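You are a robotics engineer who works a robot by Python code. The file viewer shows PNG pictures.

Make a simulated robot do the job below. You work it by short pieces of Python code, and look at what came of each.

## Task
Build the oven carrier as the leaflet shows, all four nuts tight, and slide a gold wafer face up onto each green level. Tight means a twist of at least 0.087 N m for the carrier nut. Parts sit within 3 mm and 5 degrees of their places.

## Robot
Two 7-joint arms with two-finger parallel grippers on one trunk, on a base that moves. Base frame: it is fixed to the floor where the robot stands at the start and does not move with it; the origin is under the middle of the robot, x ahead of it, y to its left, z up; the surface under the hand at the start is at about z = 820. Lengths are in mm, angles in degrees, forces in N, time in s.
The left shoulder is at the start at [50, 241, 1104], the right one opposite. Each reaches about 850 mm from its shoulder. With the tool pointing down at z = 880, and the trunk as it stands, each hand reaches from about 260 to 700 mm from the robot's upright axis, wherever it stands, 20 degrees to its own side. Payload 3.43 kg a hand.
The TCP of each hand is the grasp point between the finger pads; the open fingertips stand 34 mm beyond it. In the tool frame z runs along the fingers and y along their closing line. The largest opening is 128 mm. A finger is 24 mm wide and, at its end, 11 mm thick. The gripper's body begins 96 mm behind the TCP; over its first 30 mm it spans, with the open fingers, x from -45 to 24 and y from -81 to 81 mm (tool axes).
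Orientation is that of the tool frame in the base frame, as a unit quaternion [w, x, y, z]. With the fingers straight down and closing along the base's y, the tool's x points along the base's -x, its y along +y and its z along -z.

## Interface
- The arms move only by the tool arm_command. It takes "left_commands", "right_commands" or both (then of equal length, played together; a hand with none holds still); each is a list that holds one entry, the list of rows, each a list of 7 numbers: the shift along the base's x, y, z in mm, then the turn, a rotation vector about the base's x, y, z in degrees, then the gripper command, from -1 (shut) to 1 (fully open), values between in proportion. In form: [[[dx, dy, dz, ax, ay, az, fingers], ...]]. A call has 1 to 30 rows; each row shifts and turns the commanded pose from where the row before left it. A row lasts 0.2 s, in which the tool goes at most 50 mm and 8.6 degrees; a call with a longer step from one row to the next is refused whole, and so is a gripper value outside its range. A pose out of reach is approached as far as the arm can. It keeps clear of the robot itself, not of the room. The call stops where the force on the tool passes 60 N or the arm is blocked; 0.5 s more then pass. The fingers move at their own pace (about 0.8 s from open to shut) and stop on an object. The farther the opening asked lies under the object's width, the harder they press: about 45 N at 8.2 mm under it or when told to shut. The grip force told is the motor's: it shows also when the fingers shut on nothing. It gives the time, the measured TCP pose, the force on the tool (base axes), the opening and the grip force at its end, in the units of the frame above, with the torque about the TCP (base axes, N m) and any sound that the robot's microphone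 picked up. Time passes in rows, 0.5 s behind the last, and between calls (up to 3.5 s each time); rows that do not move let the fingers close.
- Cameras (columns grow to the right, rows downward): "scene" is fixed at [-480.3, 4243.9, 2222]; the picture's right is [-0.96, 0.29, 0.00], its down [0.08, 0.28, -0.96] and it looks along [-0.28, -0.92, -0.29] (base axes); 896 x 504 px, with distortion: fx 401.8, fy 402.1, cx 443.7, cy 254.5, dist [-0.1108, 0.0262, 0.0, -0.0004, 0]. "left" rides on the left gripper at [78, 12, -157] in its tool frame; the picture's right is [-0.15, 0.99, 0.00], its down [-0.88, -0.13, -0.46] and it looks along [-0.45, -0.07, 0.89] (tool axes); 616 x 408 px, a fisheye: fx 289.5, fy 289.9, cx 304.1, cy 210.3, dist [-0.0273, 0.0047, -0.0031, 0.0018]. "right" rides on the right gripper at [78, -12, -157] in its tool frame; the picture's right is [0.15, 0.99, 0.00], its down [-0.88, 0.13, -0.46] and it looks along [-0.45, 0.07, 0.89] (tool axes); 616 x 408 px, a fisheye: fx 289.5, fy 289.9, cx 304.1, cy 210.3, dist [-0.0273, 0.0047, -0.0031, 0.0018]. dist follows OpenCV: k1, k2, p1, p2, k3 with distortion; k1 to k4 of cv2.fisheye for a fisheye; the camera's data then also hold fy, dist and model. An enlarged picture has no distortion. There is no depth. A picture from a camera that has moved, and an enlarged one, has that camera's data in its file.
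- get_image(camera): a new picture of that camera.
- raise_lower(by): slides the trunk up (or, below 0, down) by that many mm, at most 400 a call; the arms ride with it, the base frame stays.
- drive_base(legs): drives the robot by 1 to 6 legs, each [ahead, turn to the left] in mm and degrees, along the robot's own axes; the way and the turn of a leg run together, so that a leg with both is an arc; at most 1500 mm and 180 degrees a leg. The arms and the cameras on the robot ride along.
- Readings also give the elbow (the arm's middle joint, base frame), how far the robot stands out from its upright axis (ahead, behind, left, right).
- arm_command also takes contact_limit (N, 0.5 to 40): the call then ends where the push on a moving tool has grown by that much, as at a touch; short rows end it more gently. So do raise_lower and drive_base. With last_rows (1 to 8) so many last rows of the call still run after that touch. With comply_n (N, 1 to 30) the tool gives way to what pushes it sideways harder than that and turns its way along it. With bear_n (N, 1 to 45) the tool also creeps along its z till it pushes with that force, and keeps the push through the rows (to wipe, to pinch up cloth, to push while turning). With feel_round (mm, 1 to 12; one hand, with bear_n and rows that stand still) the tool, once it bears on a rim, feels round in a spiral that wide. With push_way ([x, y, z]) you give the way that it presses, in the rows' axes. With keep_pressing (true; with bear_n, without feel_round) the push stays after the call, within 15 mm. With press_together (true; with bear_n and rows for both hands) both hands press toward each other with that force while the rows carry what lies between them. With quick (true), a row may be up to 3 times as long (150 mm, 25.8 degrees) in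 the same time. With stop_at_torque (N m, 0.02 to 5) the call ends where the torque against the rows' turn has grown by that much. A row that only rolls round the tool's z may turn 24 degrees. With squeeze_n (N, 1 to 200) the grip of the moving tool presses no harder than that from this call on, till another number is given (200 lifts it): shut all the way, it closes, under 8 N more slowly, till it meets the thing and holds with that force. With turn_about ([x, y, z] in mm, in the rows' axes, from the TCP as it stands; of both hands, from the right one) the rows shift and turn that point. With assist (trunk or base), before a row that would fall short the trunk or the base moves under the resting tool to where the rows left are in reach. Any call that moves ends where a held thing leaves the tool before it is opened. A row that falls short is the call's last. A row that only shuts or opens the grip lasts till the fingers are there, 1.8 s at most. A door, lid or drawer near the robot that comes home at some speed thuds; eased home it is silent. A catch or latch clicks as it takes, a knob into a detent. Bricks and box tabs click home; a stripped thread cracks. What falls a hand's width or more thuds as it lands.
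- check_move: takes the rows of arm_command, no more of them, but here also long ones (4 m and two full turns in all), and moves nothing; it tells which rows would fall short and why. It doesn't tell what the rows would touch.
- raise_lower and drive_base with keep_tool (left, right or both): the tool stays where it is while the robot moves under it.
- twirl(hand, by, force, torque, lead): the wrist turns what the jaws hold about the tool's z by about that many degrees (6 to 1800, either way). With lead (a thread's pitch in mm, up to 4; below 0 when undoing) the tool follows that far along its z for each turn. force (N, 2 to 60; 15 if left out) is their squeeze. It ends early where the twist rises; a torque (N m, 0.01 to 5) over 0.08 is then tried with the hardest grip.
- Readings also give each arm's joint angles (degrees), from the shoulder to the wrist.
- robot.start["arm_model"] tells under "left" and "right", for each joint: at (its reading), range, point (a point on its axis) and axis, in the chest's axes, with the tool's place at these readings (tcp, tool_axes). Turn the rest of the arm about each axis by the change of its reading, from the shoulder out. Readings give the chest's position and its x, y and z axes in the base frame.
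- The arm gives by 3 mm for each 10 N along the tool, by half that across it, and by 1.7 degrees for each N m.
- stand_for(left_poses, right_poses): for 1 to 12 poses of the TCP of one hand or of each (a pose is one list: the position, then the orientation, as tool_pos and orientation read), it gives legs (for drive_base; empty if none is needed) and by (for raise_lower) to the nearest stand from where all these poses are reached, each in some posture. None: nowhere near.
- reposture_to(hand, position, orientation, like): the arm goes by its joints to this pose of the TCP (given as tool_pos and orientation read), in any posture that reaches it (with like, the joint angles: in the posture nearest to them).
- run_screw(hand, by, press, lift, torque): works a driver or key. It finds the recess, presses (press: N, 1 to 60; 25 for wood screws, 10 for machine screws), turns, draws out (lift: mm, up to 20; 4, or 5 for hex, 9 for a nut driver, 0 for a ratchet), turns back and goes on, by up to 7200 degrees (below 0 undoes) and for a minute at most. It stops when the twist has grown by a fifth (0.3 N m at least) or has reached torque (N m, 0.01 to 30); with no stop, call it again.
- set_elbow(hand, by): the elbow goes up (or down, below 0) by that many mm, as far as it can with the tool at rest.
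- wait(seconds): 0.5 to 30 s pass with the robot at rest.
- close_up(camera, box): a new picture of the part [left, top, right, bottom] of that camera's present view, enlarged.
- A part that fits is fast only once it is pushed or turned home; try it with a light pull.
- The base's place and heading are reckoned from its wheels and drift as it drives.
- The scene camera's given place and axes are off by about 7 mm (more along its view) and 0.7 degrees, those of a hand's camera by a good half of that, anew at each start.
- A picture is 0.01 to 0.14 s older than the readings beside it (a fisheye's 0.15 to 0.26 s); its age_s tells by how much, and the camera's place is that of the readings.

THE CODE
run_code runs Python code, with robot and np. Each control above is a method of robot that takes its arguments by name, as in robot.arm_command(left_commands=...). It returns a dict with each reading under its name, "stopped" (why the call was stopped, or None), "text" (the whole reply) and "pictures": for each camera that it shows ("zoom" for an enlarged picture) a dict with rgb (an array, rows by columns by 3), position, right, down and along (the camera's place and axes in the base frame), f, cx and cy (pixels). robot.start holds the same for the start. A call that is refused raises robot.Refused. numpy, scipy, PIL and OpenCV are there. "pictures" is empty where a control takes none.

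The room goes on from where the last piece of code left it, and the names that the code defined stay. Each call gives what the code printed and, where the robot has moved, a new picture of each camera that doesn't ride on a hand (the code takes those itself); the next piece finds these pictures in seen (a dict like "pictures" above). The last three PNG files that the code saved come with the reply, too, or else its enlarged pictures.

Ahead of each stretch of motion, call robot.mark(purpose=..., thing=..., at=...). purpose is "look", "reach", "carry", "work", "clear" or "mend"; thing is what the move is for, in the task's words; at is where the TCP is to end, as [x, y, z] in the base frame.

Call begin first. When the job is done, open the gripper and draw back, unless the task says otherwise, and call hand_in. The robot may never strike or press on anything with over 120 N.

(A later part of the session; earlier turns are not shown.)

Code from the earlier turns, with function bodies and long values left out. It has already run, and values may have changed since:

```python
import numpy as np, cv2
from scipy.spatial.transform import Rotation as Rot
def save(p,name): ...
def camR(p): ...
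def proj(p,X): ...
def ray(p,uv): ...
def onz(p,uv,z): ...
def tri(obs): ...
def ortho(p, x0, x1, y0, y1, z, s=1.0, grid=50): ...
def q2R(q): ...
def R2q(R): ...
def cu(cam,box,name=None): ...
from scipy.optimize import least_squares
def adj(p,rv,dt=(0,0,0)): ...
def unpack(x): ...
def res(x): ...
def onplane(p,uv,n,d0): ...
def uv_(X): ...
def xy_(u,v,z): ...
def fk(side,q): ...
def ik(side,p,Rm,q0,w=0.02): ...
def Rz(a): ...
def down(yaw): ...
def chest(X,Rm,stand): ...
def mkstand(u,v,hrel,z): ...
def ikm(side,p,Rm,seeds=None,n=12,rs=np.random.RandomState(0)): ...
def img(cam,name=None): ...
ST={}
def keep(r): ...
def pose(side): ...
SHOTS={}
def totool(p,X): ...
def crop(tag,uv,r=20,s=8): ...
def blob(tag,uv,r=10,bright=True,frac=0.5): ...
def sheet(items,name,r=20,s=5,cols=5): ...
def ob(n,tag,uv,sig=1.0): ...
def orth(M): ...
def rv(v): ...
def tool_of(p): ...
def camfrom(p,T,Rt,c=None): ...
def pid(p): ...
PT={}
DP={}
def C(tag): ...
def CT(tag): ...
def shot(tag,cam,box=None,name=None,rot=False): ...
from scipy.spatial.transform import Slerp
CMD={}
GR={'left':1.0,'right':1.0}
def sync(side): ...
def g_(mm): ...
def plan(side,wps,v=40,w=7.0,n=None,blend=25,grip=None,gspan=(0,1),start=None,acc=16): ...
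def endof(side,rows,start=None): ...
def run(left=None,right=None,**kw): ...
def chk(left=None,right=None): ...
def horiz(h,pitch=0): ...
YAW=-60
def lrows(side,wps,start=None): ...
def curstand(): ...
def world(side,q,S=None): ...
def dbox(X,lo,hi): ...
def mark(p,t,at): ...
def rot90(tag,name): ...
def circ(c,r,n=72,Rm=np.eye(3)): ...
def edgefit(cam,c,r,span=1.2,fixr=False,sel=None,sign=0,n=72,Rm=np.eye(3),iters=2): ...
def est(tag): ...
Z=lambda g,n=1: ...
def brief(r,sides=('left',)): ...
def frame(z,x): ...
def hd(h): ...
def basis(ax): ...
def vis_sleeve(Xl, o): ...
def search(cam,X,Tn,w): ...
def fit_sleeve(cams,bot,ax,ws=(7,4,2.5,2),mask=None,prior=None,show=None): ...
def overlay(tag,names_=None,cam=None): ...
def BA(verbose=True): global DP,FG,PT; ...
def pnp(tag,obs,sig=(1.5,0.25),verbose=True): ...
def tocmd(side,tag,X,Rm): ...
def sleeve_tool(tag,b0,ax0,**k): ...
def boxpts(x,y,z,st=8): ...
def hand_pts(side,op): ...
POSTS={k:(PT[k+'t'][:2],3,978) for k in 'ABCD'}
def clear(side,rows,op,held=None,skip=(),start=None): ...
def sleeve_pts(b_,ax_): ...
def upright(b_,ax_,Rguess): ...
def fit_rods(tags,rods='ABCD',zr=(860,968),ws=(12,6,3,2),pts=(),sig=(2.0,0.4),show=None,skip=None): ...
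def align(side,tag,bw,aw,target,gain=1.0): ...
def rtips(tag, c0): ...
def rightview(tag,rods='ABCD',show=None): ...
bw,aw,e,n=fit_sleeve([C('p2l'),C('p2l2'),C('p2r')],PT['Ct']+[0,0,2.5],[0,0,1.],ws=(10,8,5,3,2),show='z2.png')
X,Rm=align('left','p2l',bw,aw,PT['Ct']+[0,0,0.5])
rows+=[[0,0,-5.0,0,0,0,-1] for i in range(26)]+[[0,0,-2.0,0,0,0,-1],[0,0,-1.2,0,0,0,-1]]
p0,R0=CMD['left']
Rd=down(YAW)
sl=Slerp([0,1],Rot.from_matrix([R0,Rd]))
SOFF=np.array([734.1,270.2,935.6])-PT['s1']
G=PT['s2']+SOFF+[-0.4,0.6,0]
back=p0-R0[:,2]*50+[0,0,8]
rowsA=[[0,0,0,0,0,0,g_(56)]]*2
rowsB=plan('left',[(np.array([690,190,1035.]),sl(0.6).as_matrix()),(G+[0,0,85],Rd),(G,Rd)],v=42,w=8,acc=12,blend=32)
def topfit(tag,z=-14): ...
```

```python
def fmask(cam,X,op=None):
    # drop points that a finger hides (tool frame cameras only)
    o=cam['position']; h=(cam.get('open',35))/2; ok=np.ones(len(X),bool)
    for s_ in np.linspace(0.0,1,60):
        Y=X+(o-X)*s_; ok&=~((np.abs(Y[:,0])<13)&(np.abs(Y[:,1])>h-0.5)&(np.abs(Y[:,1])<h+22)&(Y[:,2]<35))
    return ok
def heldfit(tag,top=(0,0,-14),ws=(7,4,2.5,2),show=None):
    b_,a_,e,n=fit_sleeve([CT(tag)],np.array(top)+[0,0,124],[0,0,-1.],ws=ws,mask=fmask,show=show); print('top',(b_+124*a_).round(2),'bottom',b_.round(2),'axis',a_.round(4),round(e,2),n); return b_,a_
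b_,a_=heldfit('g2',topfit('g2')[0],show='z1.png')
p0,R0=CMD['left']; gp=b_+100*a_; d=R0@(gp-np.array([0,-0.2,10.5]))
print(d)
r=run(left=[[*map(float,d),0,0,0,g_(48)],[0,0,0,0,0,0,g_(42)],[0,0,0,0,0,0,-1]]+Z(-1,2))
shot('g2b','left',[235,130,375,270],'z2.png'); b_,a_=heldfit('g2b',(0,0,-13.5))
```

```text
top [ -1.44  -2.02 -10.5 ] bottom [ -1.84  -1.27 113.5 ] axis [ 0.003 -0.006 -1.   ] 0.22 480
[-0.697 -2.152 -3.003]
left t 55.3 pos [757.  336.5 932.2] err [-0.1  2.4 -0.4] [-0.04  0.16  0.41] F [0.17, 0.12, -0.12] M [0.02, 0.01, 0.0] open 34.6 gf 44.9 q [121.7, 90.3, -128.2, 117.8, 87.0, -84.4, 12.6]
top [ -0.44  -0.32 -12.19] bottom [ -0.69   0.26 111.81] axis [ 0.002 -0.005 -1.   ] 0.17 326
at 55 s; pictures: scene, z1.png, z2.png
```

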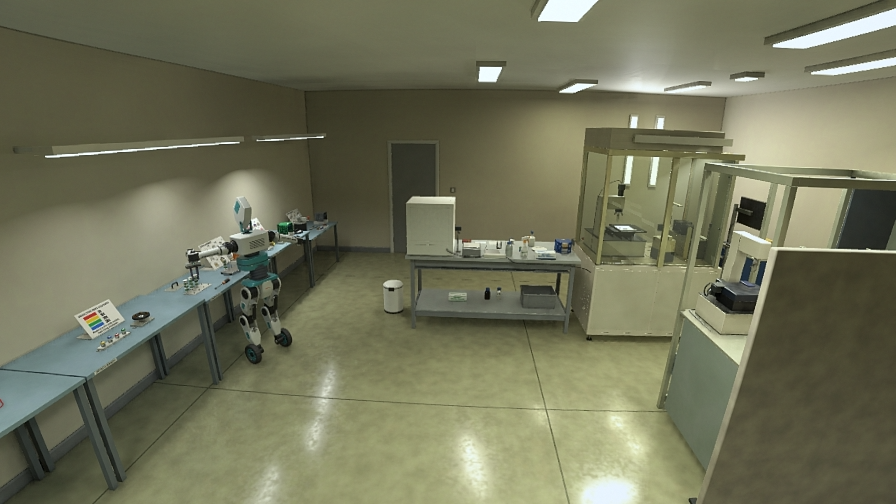

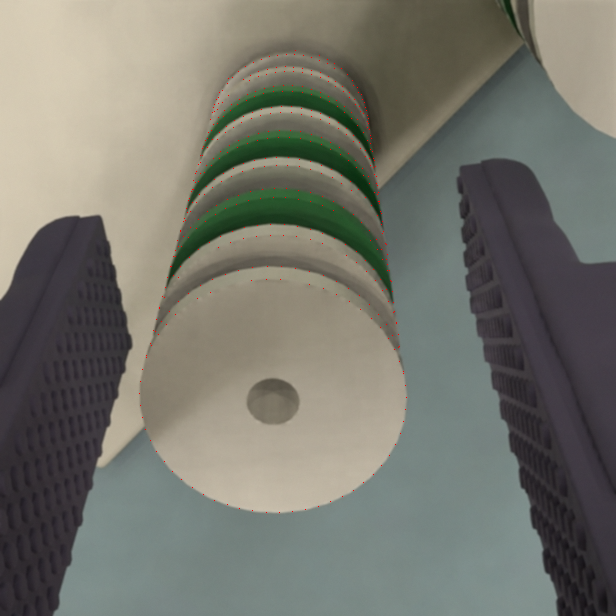

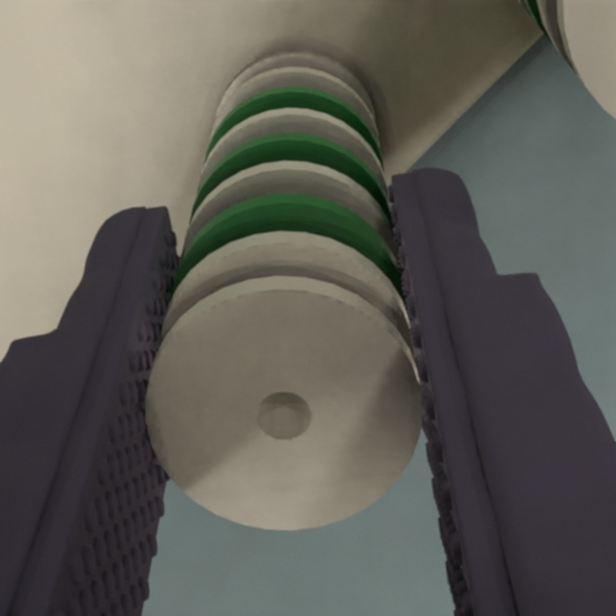

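```python
TB=PT['Bt']+[0,0,8]-Rd@b_
mark('carry','spacer column 2',TB)
r=run(left=[[0,0,d_,0,0,0,-1] for d_ in (3,5,5,5,5,5,4)]+Z(-1,2),contact_limit=6)
shot('g2c','left',[235,130,375,270],'z2.png'); b_,a_=heldfit('g2c',(0,0,-12.5))
```

```text
left t 57.3 pos [757.9 336.4 965.4] err [0.8 2.3 0.8] [-0.04  0.16  0.41] F [0.07, 0.0, -0.39] M [0.01, 0.01, -0.01] open 34.6 gf 45.1 q [123.8, 90.7, -123.9, 118.2, 89.9, -90.1, 12.7]
top [ -0.57  -0.35 -11.89] bottom [ -0.69   0.22 112.11] axis [ 0.001 -0.005 -1.   ] 0.21 330
at 57 s; pictures: scene, z2.png
```

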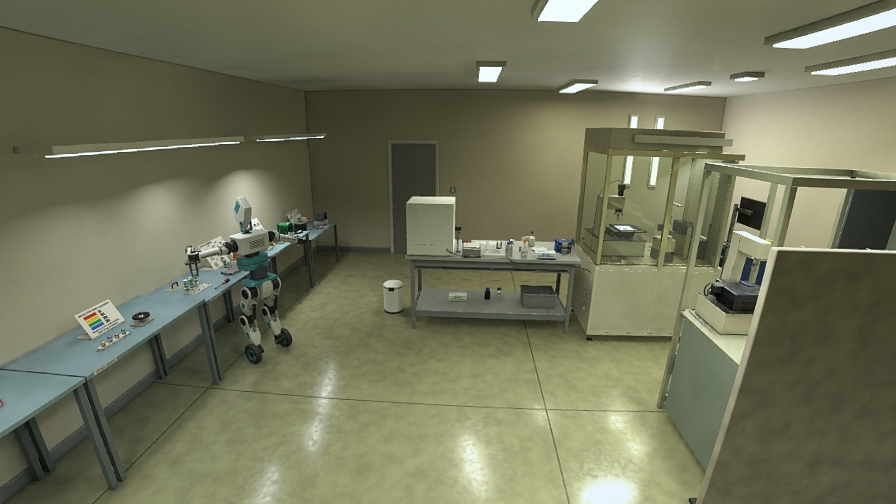

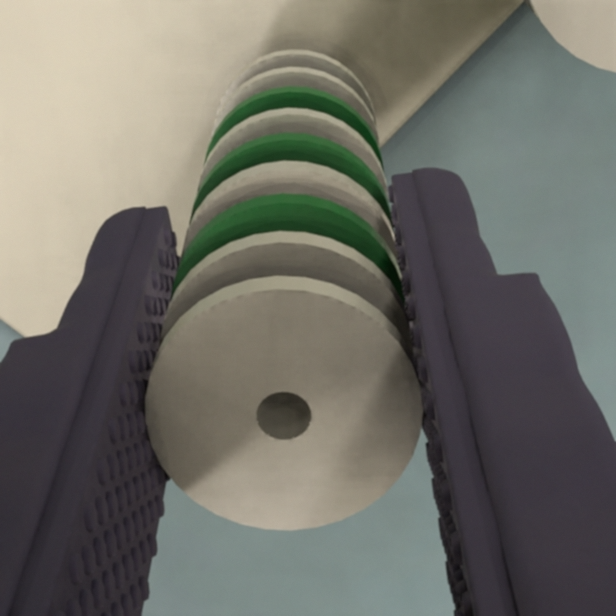

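```python
POSTS.pop('s2')
p0,R0=CMD['left']; TB=PT['Bt']+[0,0,8]-R0@b_+[-1,-2,1]
rows=plan('left',[(np.array([715,250,1040.]),None),(np.array([620,50,1112.]),None),(TB+[10,20,14],None),(TB,None)],v=40,acc=9,blend=45); print(len(rows))
clear('left',rows,35,sleeve_pts(b_,a_))
r=run(left=rows+Z(-1,2))
shot('b1','left',None,'l.png')
rightview('b1r',rods='ABD',show='z2.png')
shot('b1l','left',[170,30,430,290]); save(overlay('b1l'),'z1.png')
```

```text
19
{('hand', 's3'): (27, 0), ('held', 'table'): (34, 0), ('held', 'B'): (14, 17), ('held', 'C'): (21, 15), ('held', 's3'): (39, 0)}
left t 61.6 pos [ 530.1 -124.2 1098.4] err [ 0.   1.9 -0.1] [-0.04  0.16  0.41] F [0.18, -0.1, -1.27] M [0.02, 0.03, 0.0] open 34.6 gf 45.1 q [113.1, -5.9, -103.2, 55.1, 117.8, -90.9, 43.6]
rods ['b1r'] [-1.41  1.04  0.24  0.    0.04 -0.04] med 0.17 216 pts [-0.   0.3 -0.  -0.4]
b1r At [478.1 331. ]; b1r Bt [399.4 135.2]; b1r Ct [332.5 242.9]; b1r Dt [325.2 493.4]; b1r c3 [572.1 265.3]; 
b1l Af [199.9 215.9]; b1l At [143.1 238.3]; b1l Bf [319.5 283.8]; b1l Bt [318.1 333.5]; b1l Cf [417.1 211. ]; b1l Ct [461.  231.3]; b1l Df [399.5  45.3]; b1l c1 [143.4 194. ]; b1l c2 [273.  355.9]; b1l c3 [513.8 182.8];
at 62 s; pictures: scene, l.png, z2.png, z1.png
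```

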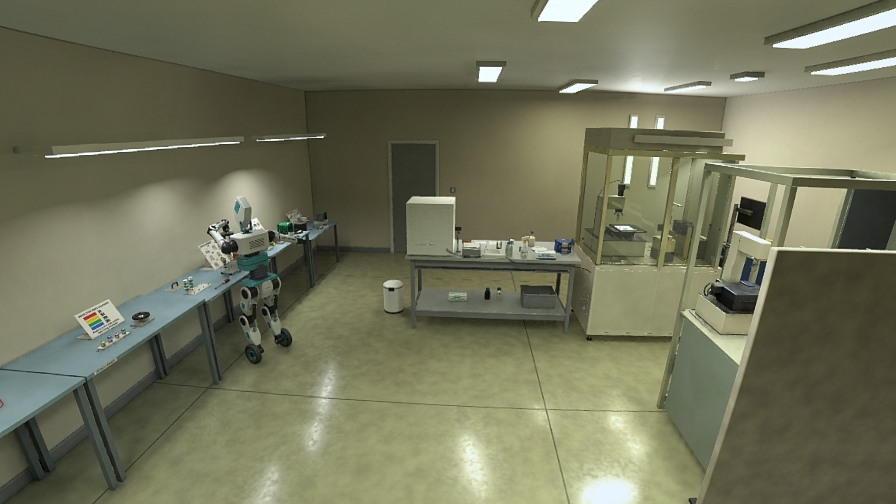

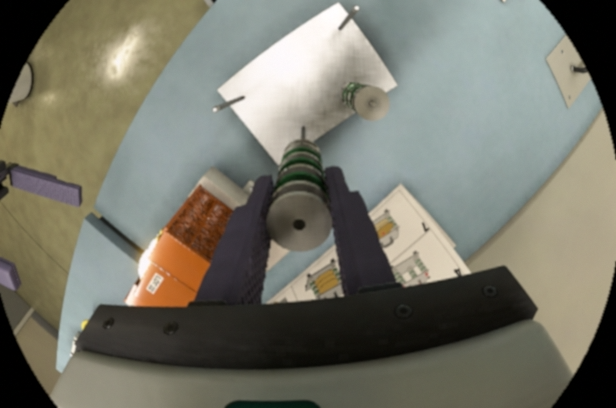

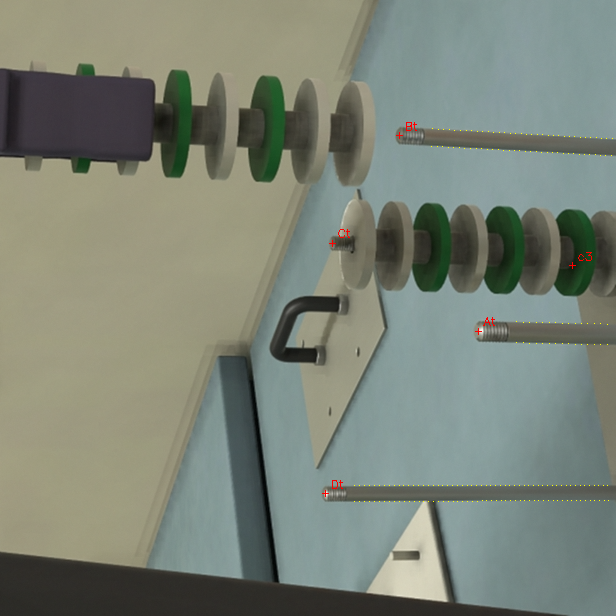

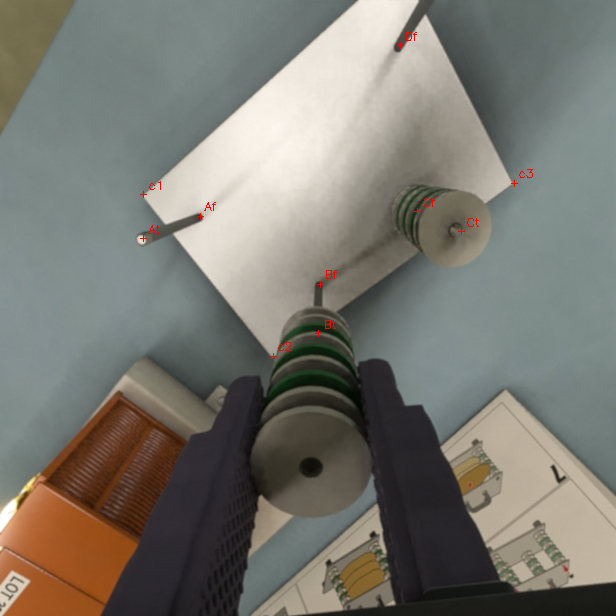

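```python
TIPR=2.1
def zoomat(tag,cam,X,half,name=None):
    p=dict(SHOTS[tag.split(':')[0]]); c=C(tag.split(':')[0]); u=proj(c,X); 
    x0=int(np.clip(u[0]-half,0,616-2*half)); y0=int(np.clip(u[1]-half,0,408-2*half))
    return shot(tag,cam,[x0,y0,x0+2*half,y0+2*half],name)
def tipfind(tag,k,srch=4.0):
    c=C(tag); X=PT[k+'t']; s=12; R_=int((srch+4)*s)
    g=(np.arange(-R_,R_+1))/s; XX,YY=np.meshgrid(g,g,indexing='ij'); uv=proj(c,X+np.stack([XX,YY,0*XX],-1)).astype(np.float32)
    im=cv2.remap(c['rgb'].astype(np.float32).mean(2),uv[...,0],uv[...,1],cv2.INTER_LINEAR,borderMode=cv2.BORDER_REPLICATE)
    gk=np.arange(-3*s,3*s+1)/s; rr=np.hypot(*np.meshgrid(gk,gk)); inn=((rr<TIPR-0.1)&(rr>0.8))*1.0; out=((rr>TIPR+0.15)&(rr<2.8))*1.0
    m=cv2.filter2D(im,-1,inn/inn.sum()-out/out.sum()); m[np.hypot(XX,YY)>srch]=-1e9
    i,j=np.unravel_index(m.argmax(),m.shape); c0=X+[g[i],g[j],0]
    c1,r1,e,n=edgefit(c,c0,TIPR,0.5,fixr=True,sign=-1,iters=1)
    return proj(c,c1),m.max(),e
def fit_view(tags,tips,edges=('c1c2','c2c3','c3c4','c4c1'),ws=(8,4,2.5),sig=(2.5,0.5),show=None,hide=None):
    p=SHOTS[tags[0]]; T,Rt=tool_of(p); d=DP.get(pid(p),np.zeros(6)).copy()
    cam=lambda t,d:camfrom(SHOTS[t],T+d[:3],rv(d[3:])@Rt)
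    if tips:
        d=least_squares(lambda x:np.r_[np.concatenate([proj(cam(t_,x),PT[n])-uv for t_,n,uv in tips]),x[:3]/sig[0],x[3:]/sig[1]*2],d,loss='soft_l1').x
    for w in ws:
        D=[]
        for t_ in tags:
            c=cam(t_,d)
            for e in edges:
                A_,B_=PT[e[:2]],PT[e[2:]]; s_=np.linspace(0.03,0.97,40)[:,None]; X=A_+(B_-A_)*s_; tn=np.tile((B_-A_)/np.linalg.norm(B_-A_),(40,1))
                q,nn,ok,gm=search(c,X,tn,w); ok&=gm>5
                if hide is not None: ok&=hide(c,X)
                D.append((t_,X[ok],q[ok],nn[ok]))
        def f(x):
            cs={t_:cam(t_,x) for t_ in set(tags)|{a_[0] for a_ in tips}}
            return np.concatenate([((proj(cs[t_],X)-q)*nn).sum(1)/3 for t_,X,q,nn in D if len(X)]+[(proj(cs[t_],PT[n])-uv)/0.7 for t_,n,uv in tips]+[x[:3]/sig[0],x[3:]/sig[1]])
        s=least_squares(f,d,loss='cauchy',f_scale=1.0); d=s.x
    DP[pid(p)]=d; print('view',tags[0],d.round(2),'edge med px',(3*np.median(np.abs(s.fun[:-6-2*len(tips)]))).round(2),len(s.fun),'tips',(s.fun[-6-2*len(tips):-6]*0.7).round(1))
    if show:
        im=C(tags[0])['rgb'].copy(); c=C(tags[0])
        for t_,X,q,nn in D:
            for u in proj(c,X): cv2.circle(im,(int(round(u[0])),int(round(u[1]))),1,(255,0,0),-1)
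        save(im,show)
def leftview(tag,rods,show=None,edges=('c1c2','c2c3','c3c4','c4c1'),srch=4.0):
    if tag not in SHOTS: shot(tag,'left')
    tips=[]
    for k in rods:
        u=proj(C(tag),PT[k+'t'])
        if not(8<u[0]<608 and 8<u[1]<400): continue
        zoomat(tag+':'+k,'left',PT[k+'t'],45); uv,sc,e=tipfind(tag+':'+k,k,srch); print(k,uv.round(1),round(float(sc),1),round(e,2),end='; ')
        if sc>8: tips.append((tag+':'+k,k+'t',uv))
    zoomat(tag+':w','left',(PT['c1']+PT['c3'])/2,100)
    fit_view([tag+':w'],tips,edges=edges,show=show)
    return tips
tips=leftview('b1','ACD',show='z1.png'); sheet([(t_,uv) for t_,n,uv in tips],'z2.png',r=25,s=4,cols=3)
shot('b1h','left',[235,130,375,270]); b_,a_=heldfit('b1h',b_+124*a_,ws=(4,2.5,2))
Te,Re=est('b1'); print('left only',Te+Re@b_-PT['Bt'],Re@a_)
def both(lt,rt,b_,a_,show=None):
    Te,Re=est(lt)
    def mk(cam,X):
        if cam['cam']=='left':
            c2=dict(cam); c2['position']=Re.T@(cam['position']-Te); return fmask(c2,(X-Te)@Re)
        return ((X-Te)@Re)[:,2]>38
    bw,aw,e,n=fit_sleeve([C(lt),C(rt)],Te+Re@b_,Re@a_,ws=(6,4,2.5,2),mask=mk,show=show); return bw,aw,e,n
bw,aw,e,n=both('b1h','b1r',b_,a_,show='z3.png'); print('both',bw-PT['Bt'],aw,e,n)
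```

```text
A [344.2 357. ] 118.5 0.07; C [259.  346.6] 18.3 0.14; view b1:w [ 0.82 -0.14 -0.44  0.28  0.11 -0.27] edge med px 0.25 155 tips [ 0.  -0.2 15.4  0.2]
top [ -1.03  -0.42 -10.62] bottom [ -0.96  -0.06 113.38] axis [-0.001 -0.003 -1.   ] 0.24 325
left only [-0.385 -0.605  7.642] [ 0.004 -0.006  1.   ]
both [-0.395 -0.878  6.989] [ 0.005 -0.005  1.   ] 0.2754576529170885 425
at 62 s; pictures: z1.png, z2.png, z3.png
```

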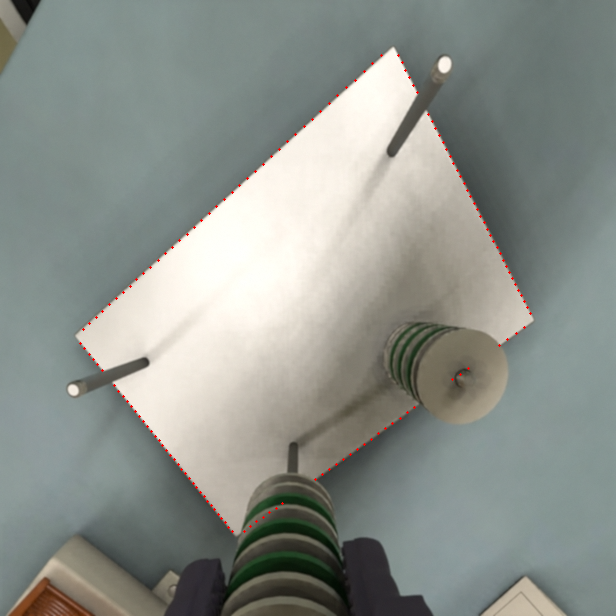

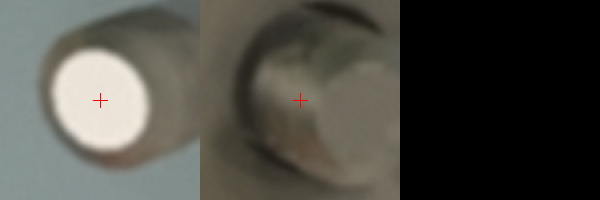

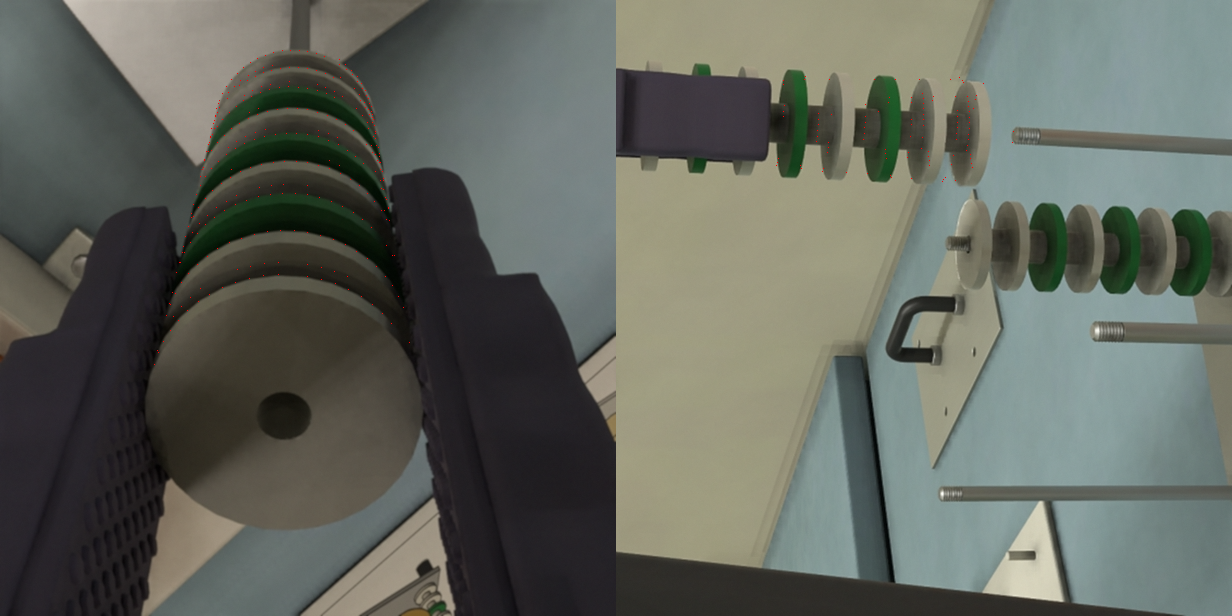

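```python
def drawsleeve(cam,bw,aw,im=None,col=(255,0,0)):
    im=cam['rgb'].copy() if im is None else im; B=basis(aw); an=np.linspace(0,2*np.pi,48,endpoint=False)
    Xl=np.array([[17.5*np.cos(t_),17.5*np.sin(t_),z] for i in range(9) for z in (15*i,15*i+4) for t_ in an]); v=vis_sleeve(Xl,B.T@(cam['position']-bw))
    for u in proj(cam,bw+Xl[v]@B.T): cv2.circle(im,(int(round(u[0])),int(round(u[1]))),0,col,-1)
    return im
shot('b1r2','right',[275,175,345,245])
im=drawsleeve(C('b1r2'),bw,aw); u=proj(C('b1r2'),PT['Bt']); cv2.drawMarker(im,(int(u[0]),int(u[1])),(255,0,0),0,9,1)
save(cv2.resize(im[60:420],None,fx=2,fy=2,interpolation=cv2.INTER_NEAREST),'z1.png')
print(Te,CMD['left'][0],ST['left_tool_pos'])
```

```text
[ 531.526 -124.822 1098.425] [ 530.083 -126.144 1098.511] [530.1, -124.2, 1098.4]
at 62 s; pictures: z1.png
```

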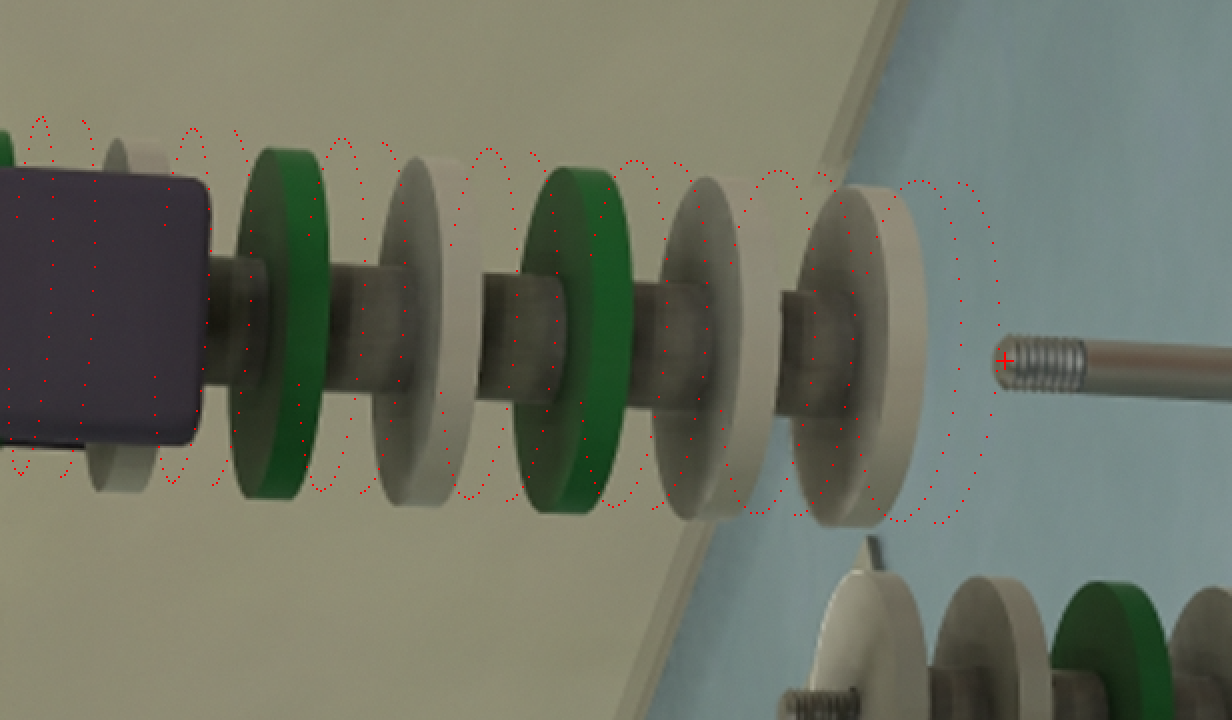

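```python
shot('b1r3','right',[235,165,345,275]); c=C('b1r3'); print(pid(SHOTS['b1r3']),pid(SHOTS['b1r']),pid(SHOTS['b1r2']),SHOTS['b1r3']['age_s'])
im=c['rgb'].copy()
for sy in (-1,1):
    for y in (17.3,28.3):
        for u in proj(c,Te+np.array([[x,sy*y,34] for x in np.linspace(-12,12,9)])@Re.T): cv2.circle(im,(int(round(u[0])),int(round(u[1]))),1,(255,255,0),-1)
im=drawsleeve(c,Te+Re@np.array([-0.69,0.22,112.11]),Re@np.array([0.001,-0.005,-1]),im)
save(cv2.resize(im[:400],None,fx=2,fy=2,interpolation=cv2.INTER_CUBIC),'z1.png')
shot('b1h2','left',[235,130,375,270]); print(pid(SHOTS['b1h2']),pid(SHOTS['b1']))
save(cv2.resize(drawsleeve(CT('b1h2'),np.array([-0.69,0.22,112.11]),np.array([0.001,-0.005,-1])),None,fx=1.6,fy=1.6,interpolation=cv2.INTER_CUBIC),'z2.png')
```

```text
('right', np.float64(136.9), np.float64(-329.8), np.float64(1127.7)) ('right', np.float64(136.9), np.float64(-329.8), np.float64(1127.7)) ('right', np.float64(136.9), np.float64(-329.8), np.float64(1127.7)) 0.198
('left', np.float64(503.1), np.float64(-51.6), np.float64(1256.4)) ('left', np.float64(503.1), np.float64(-51.6), np.float64(1256.4))
at 62 s; pictures: z1.png, z2.png
```

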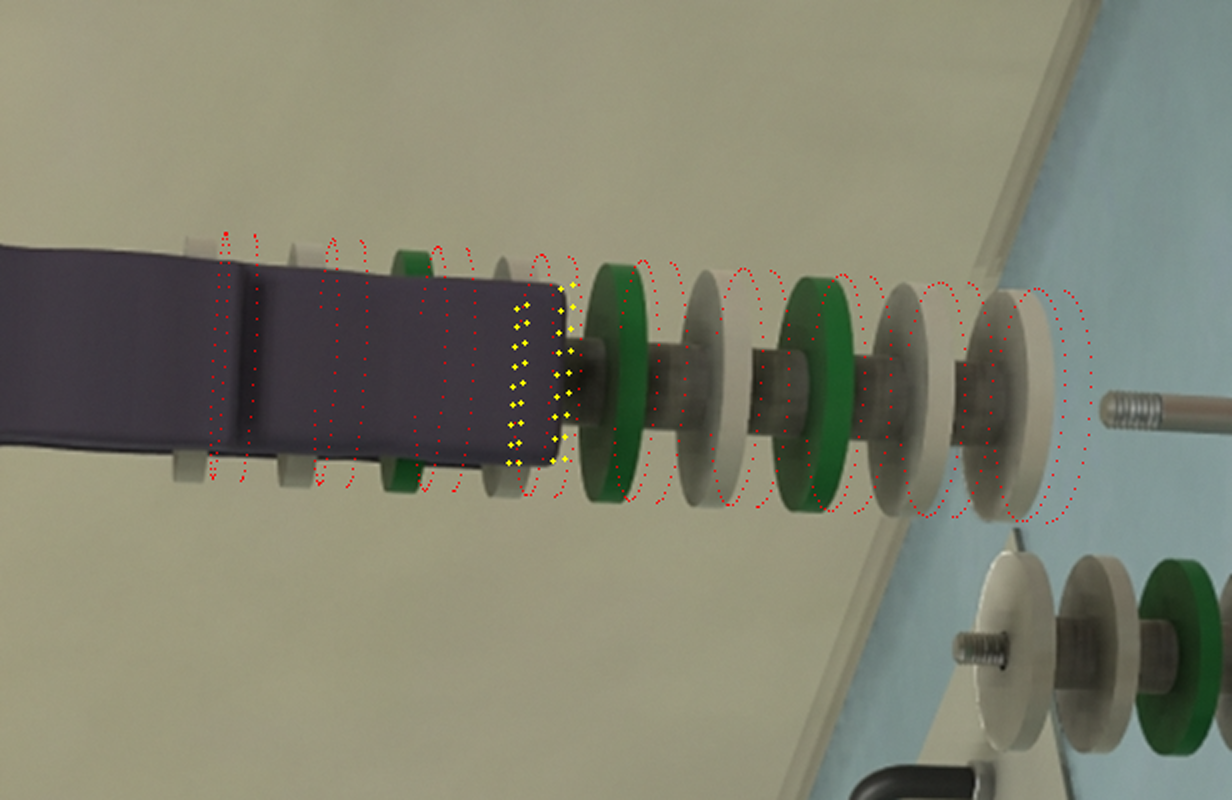

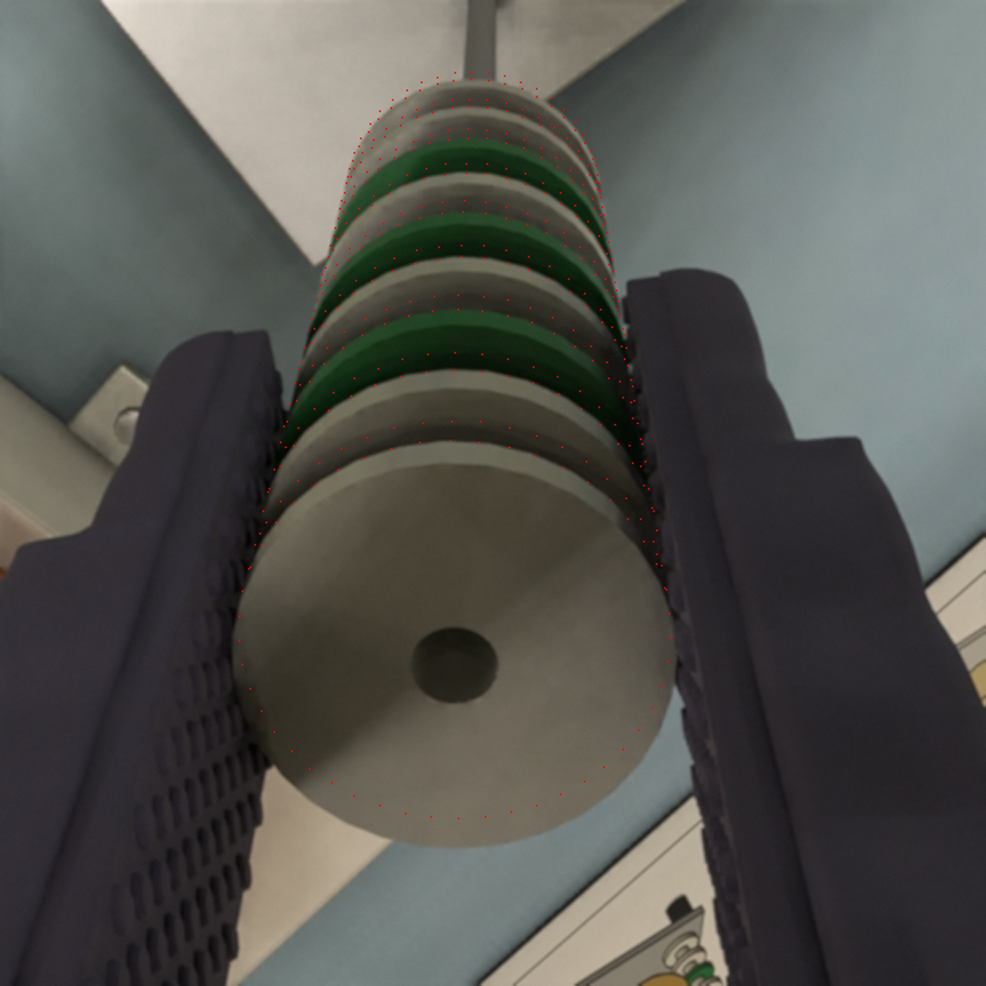

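```python
def score_sleeve(cam,bot,ax,mask=None):
    B=basis(ax); an=np.linspace(0,2*np.pi,60,endpoint=False)
    Xl=np.array([[17.5*np.cos(t_),17.5*np.sin(t_),z] for i in range(9) for z in (15*i,15*i+4) for t_ in an]); Tl=np.stack([-Xl[:,1],Xl[:,0],0*Xl[:,0]],1)/17.5
    v=vis_sleeve(Xl,B.T@(cam['position']-bot)); X=bot+Xl[v]@B.T; q,nn,ok,gm=search(cam,X,Tl[v]@B.T,2)
    if mask is not None: ok&=mask(cam,X)
    e=np.abs(((proj(cam,X)-q)*nn).sum(1)); return float((ok*(e<0.8)*np.minimum(gm,15)).sum())
def heldfit(tag,top=(0,0,-14),dzs=(-6,-3,0,3,6),show=None):
    best=None; c=CT(tag)
    for dz in dzs:
        b_,a_,e,n=fit_sleeve([c],np.array(top,float)+[0,0,124+dz],[0,0,-1.],ws=(7,4,2.5,2),mask=fmask); sc=score_sleeve(c,b_,a_,fmask)
        if best is None or sc>best[0]: best=(sc,b_,a_,e,n)
    sc,b_,a_,e,n=best; print('top',(b_+124*a_).round(2),'bottom',b_.round(2),'axis',a_.round(4),round(e,2),n,round(sc))
    if show: save(drawsleeve(c,b_,a_),show)
    return b_,a_
heldfit('g2',(-1.4,-2,-14)); heldfit('g2c',(0,0,-16)); b_,a_=heldfit('b1h',(0,0,-16),show='z1.png')
print('left only',Te+Re@b_-PT['Bt'],Re@a_)
def both(lt,rts,b_,a_,show=None):
    Te,Re=est(lt)
    def mk(cam,X):
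        if cam['cam']=='left':
            c2=dict(cam); c2['position']=Re.T@(cam['position']-Te); return fmask(c2,(X-Te)@Re)
        Y=(X-Te)@Re; return (Y[:,2]>40)|(np.abs(Y[:,0])>15)
    cams=[C(lt)]+[C(t_) for t_ in rts]
    bw,aw,e,n=fit_sleeve(cams,Te+Re@b_,Re@a_,ws=(6,4,2.5,2),mask=mk)
    if show: save(np.hstack([drawsleeve(c_,bw,aw) for c_ in cams[:2]]),show)
    return bw,aw,e,n
bw,aw,e,n=both('b1h',['b1r3','b1r2'],b_,a_,show='z2.png'); print('both',bw-PT['Bt'],aw,e,n)
```

```text
top [ -1.44  -2.03 -10.49] bottom [ -1.84  -1.27 113.5 ] axis [ 0.003 -0.006 -1.   ] 0.23 480 6135
top [ -0.34  -0.33 -16.51] bottom [ -0.59   0.22 107.49] axis [ 0.002 -0.004 -1.   ] 0.22 448 5772
top [ -0.39  -0.32 -16.42] bottom [ -0.61   0.15 107.58] axis [ 0.002 -0.004 -1.   ] 0.18 446 5509
left only [-0.34  -0.217 13.439] [ 0.002 -0.004  1.   ]
both [-0.501  0.004 14.335] [ 0.003 -0.003  1.   ] 0.2357004918105056 1349
at 62 s; pictures: z1.png, z2.png
```

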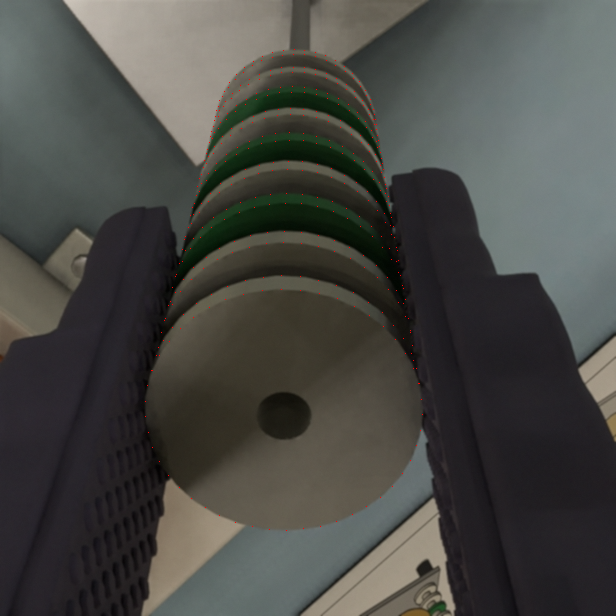

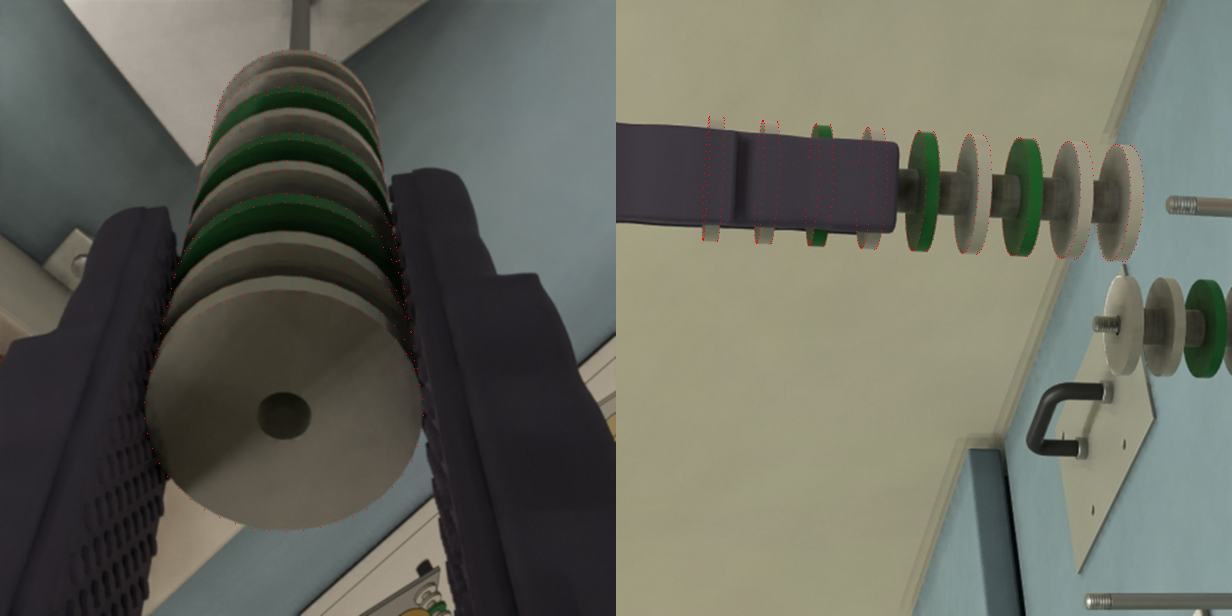

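```python
def insert(tag,bw,aw,k,lim=4):
    X,Rm=align('left',tag,bw,aw,np.r_[PT[k+'t'][:2],max(bw[2]-5,PT[k+'t'][2]+1)])
    rows=plan('left',[(X,Rm)],n=1); left_=max(bw[2]-5,PT[k+'t'][2]+1)-PT['c1'][2]
    n=int((left_-3)//10); rest=left_-3-10*n
    rows+=[[0,0,-10.0,0,0,0,-1] for i in range(n)]+[[0,0,-float(rest),0,0,0,-1],[0,0,-2.0,0,0,0,-1],[0,0,-1.3,0,0,0,-1]]+Z(-1,2)
    clear('left',rows,35)
    return run(left=rows,contact_limit=lim)
r=insert('b1h',bw,aw,'B')
shot('b2r','right',[315,160,420,265],'z1.png')
```

```text
{('hand', 'B'): (13, 18), ('hand', 'C'): (30, 18)}
left t 68.3 pos [ 530.1 -123.9  952.8] err [-0.2  1.9  1.2] [ 0.07 -0.05  0.25] F [0.24, 0.01, 1.81] M [0.01, -0.01, 0.01] open 34.6 gf 44.7 q [101.2, -5.4, -112.2, 62.2, 111.1, -75.2, 47.7]
at 68 s; pictures: scene, z1.png
```

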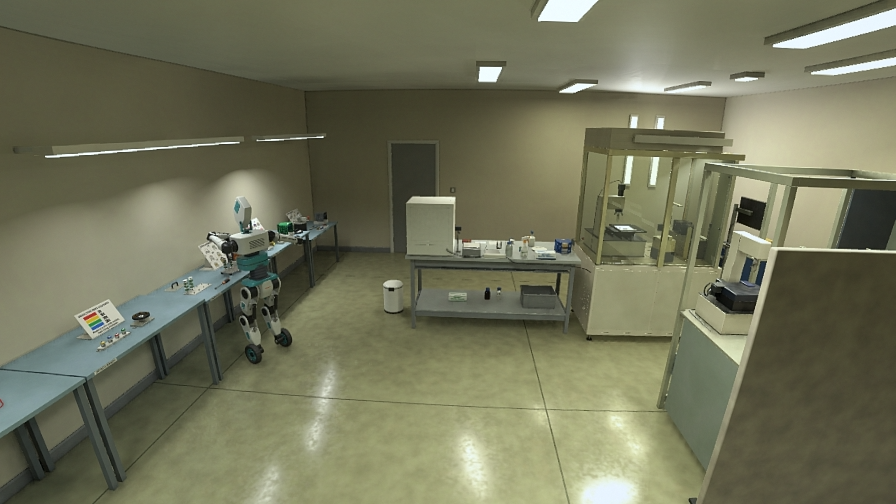

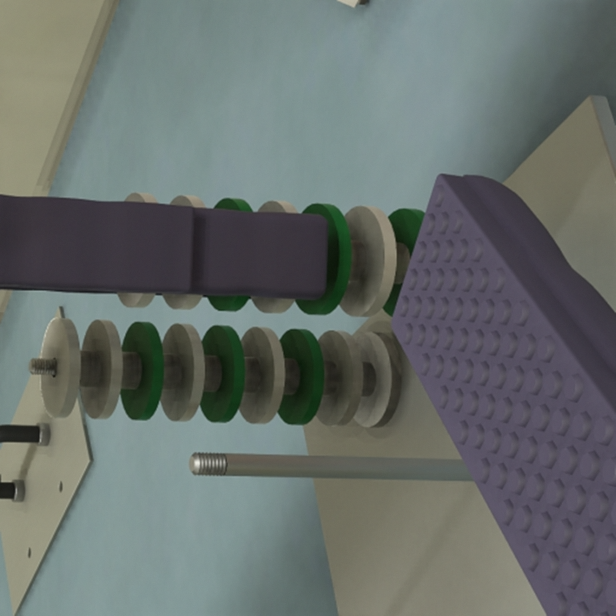

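```python
def release_up(thing,op=56,up=75):
    p0,R0=CMD['left']; mark('clear',thing,p0+[0,0,up]); GR['left']=g_(op)
    return run(left=Z(g_(op),2)+plan('left',[(p0+[0,0,up],None)],v=35,acc=14))
def reach_sleeve(n,off):
    G=PT[n]+off; mark('reach','spacer column '+n[1],G); p0,_=CMD['left']
    rows=plan('left',[(np.r_[G[:2],1030],Rd),(G,Rd)],v=45,acc=12,blend=30); clear('left',rows,56)
    r=run(left=rows+Z(g_(56),2)); img('left')
    shot('g'+n,'left',[235,130,375,270]); return heldfit('g'+n,(0,0,-15),show='z1.png')
POSTS['B']=(PT['Bt'][:2],17.5,978)
r=release_up('spacer column 2')
b_,a_=reach_sleeve('s3',np.array([-1.1,-1.6,-15.5]))
```

```text
left t 70.5 pos [ 531.  -124.1 1027.6] err [0.7 1.7 1. ] [-0.03  0.01  0.25] F [0.9, 0.3, -0.9] M [-0.07, 0.03, -0.04] open 56.4 gf 0.1 q [108.0, -4.8, -108.0, 61.3, 114.9, -82.3, 46.5]
{('hand', 'B'): (15, 2), ('hand', 'C'): (15, 2), ('hand', 'D'): (40, 5), ('hand', 's3'): (9, 18), ('hand', 's4'): (17, 18)}
left t 74.8 pos [782.9 400.8 935. ] err [1.5 1.3 1.1] [-0.1   0.06  0.16] F [0.03, 0.0, -0.56] M [0.0, -0.01, 0.03] open 56.4 gf 0.1 q [119.5, 101.2, -121.2, 114.2, 84.2, -90.2, -0.6]
top [  1.05   0.95 -14.13] bottom [  0.92   1.24 109.87] axis [ 0.001 -0.002 -1.   ] 0.21 466 5943
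at 75 s; pictures: scene, z1.png
```

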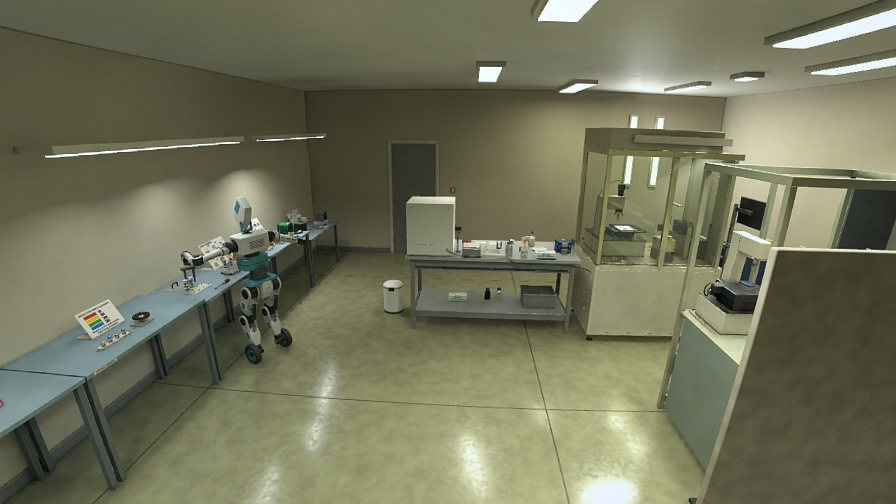

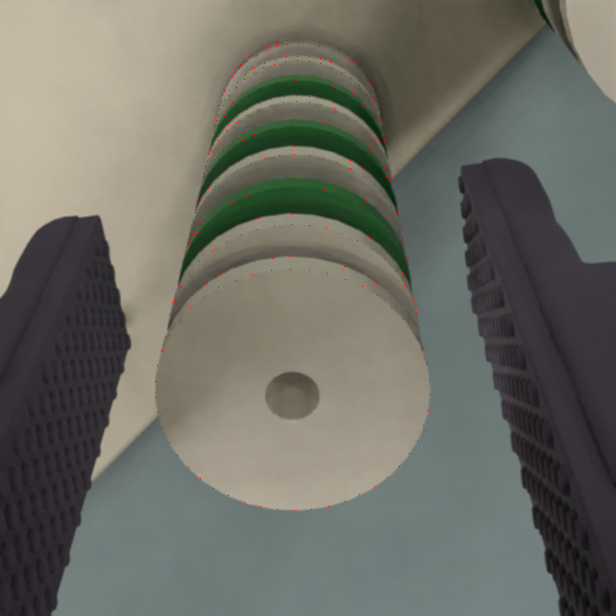

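```python
def grip_sleeve(b_,a_):
    p0,R0=CMD['left']; gp=b_+100*a_; d=R0@((gp-np.array([0,-0.2,0]))*[1,1,0])
    return run(left=[[*map(float,d),0,0,0,g_(46)],[0,0,0,0,0,0,g_(42)],[0,0,0,0,0,0,-1]]+Z(-1,1))
def carry_sleeve(n,k,b_,off,via):
    POSTS.pop(n,None); p0,R0=CMD['left']; T=PT[k+'t']+[0,0,8]-R0@np.array([0,0,b_[2]])+off
    mark('carry','spacer column '+n[1],T)
    rows=[[0,0,d_,0,0,0,-1] for d_ in (3,7,11,15)]; st=endof('left',rows)
    rows+=plan('left',[(st[0]+[-8,-20,45],None)]+[(np.array(v_,float),None) for v_ in via]+[(T,None)],v=42,acc=14,blend=45,start=st)
    clear('left',rows,35,sleeve_pts(np.array([0,0,b_[2]]),np.array([0,0,-1.]))); c_=robot.check_move(left_commands=[rows]); print(c_['text'],len(rows))
    assert c_['text'].startswith('every')
    return run(left=rows+Z(-1,2))
r=grip_sleeve(b_,a_)
r=carry_sleeve('s3','A',b_,np.array([-1.5,-1.3,0]),[(600,110,1108),(452,-92,1108)])
img('left'); shot('a1','left',None,'l.png'); rightview('a1r',rods='AD',show='z2.png')
```

```text
left t 76.1 pos [782.4 402.5 934.9] err [0.5 1.5 1. ] [-0.1   0.06  0.16] F [0.24, 0.12, 0.24] M [0.0, 0.0, -0.04] open 34.5 gf 44.8 q [119.5, 101.4, -121.0, 114.1, 84.2, -90.3, -0.9]
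{('hand', 's4'): (19, 1), ('held', 'table'): (6, 0), ('held', 'A'): (13, 21), ('held', 'D'): (20, 17), ('held', 's4'): (35, 0)}
every row is in reach 23
left t 81.3 pos [ 435.7 -113.2 1095.2] err [ 0.5  1.3 -0.2] [-0.1   0.06  0.16] F [0.25, 0.18, -0.96] M [0.02, -0.04, 0.0] open 34.5 gf 45.3 q [116.8, -10.9, -101.9, 64.8, 120.9, -86.8, 57.0]
rods ['a1r'] [-3.31  0.26 -0.   -0.05  0.03 -0.11] med 0.16 144 pts []
a1r At [474.1 330.8]; a1r Bt [396.4 136.2]; a1r Ct [330.  243.6]; a1r Dt [322.6 493.3]; a1r c3 [569.2 266.2];
at 81 s; pictures: scene, l.png, z2.png
```

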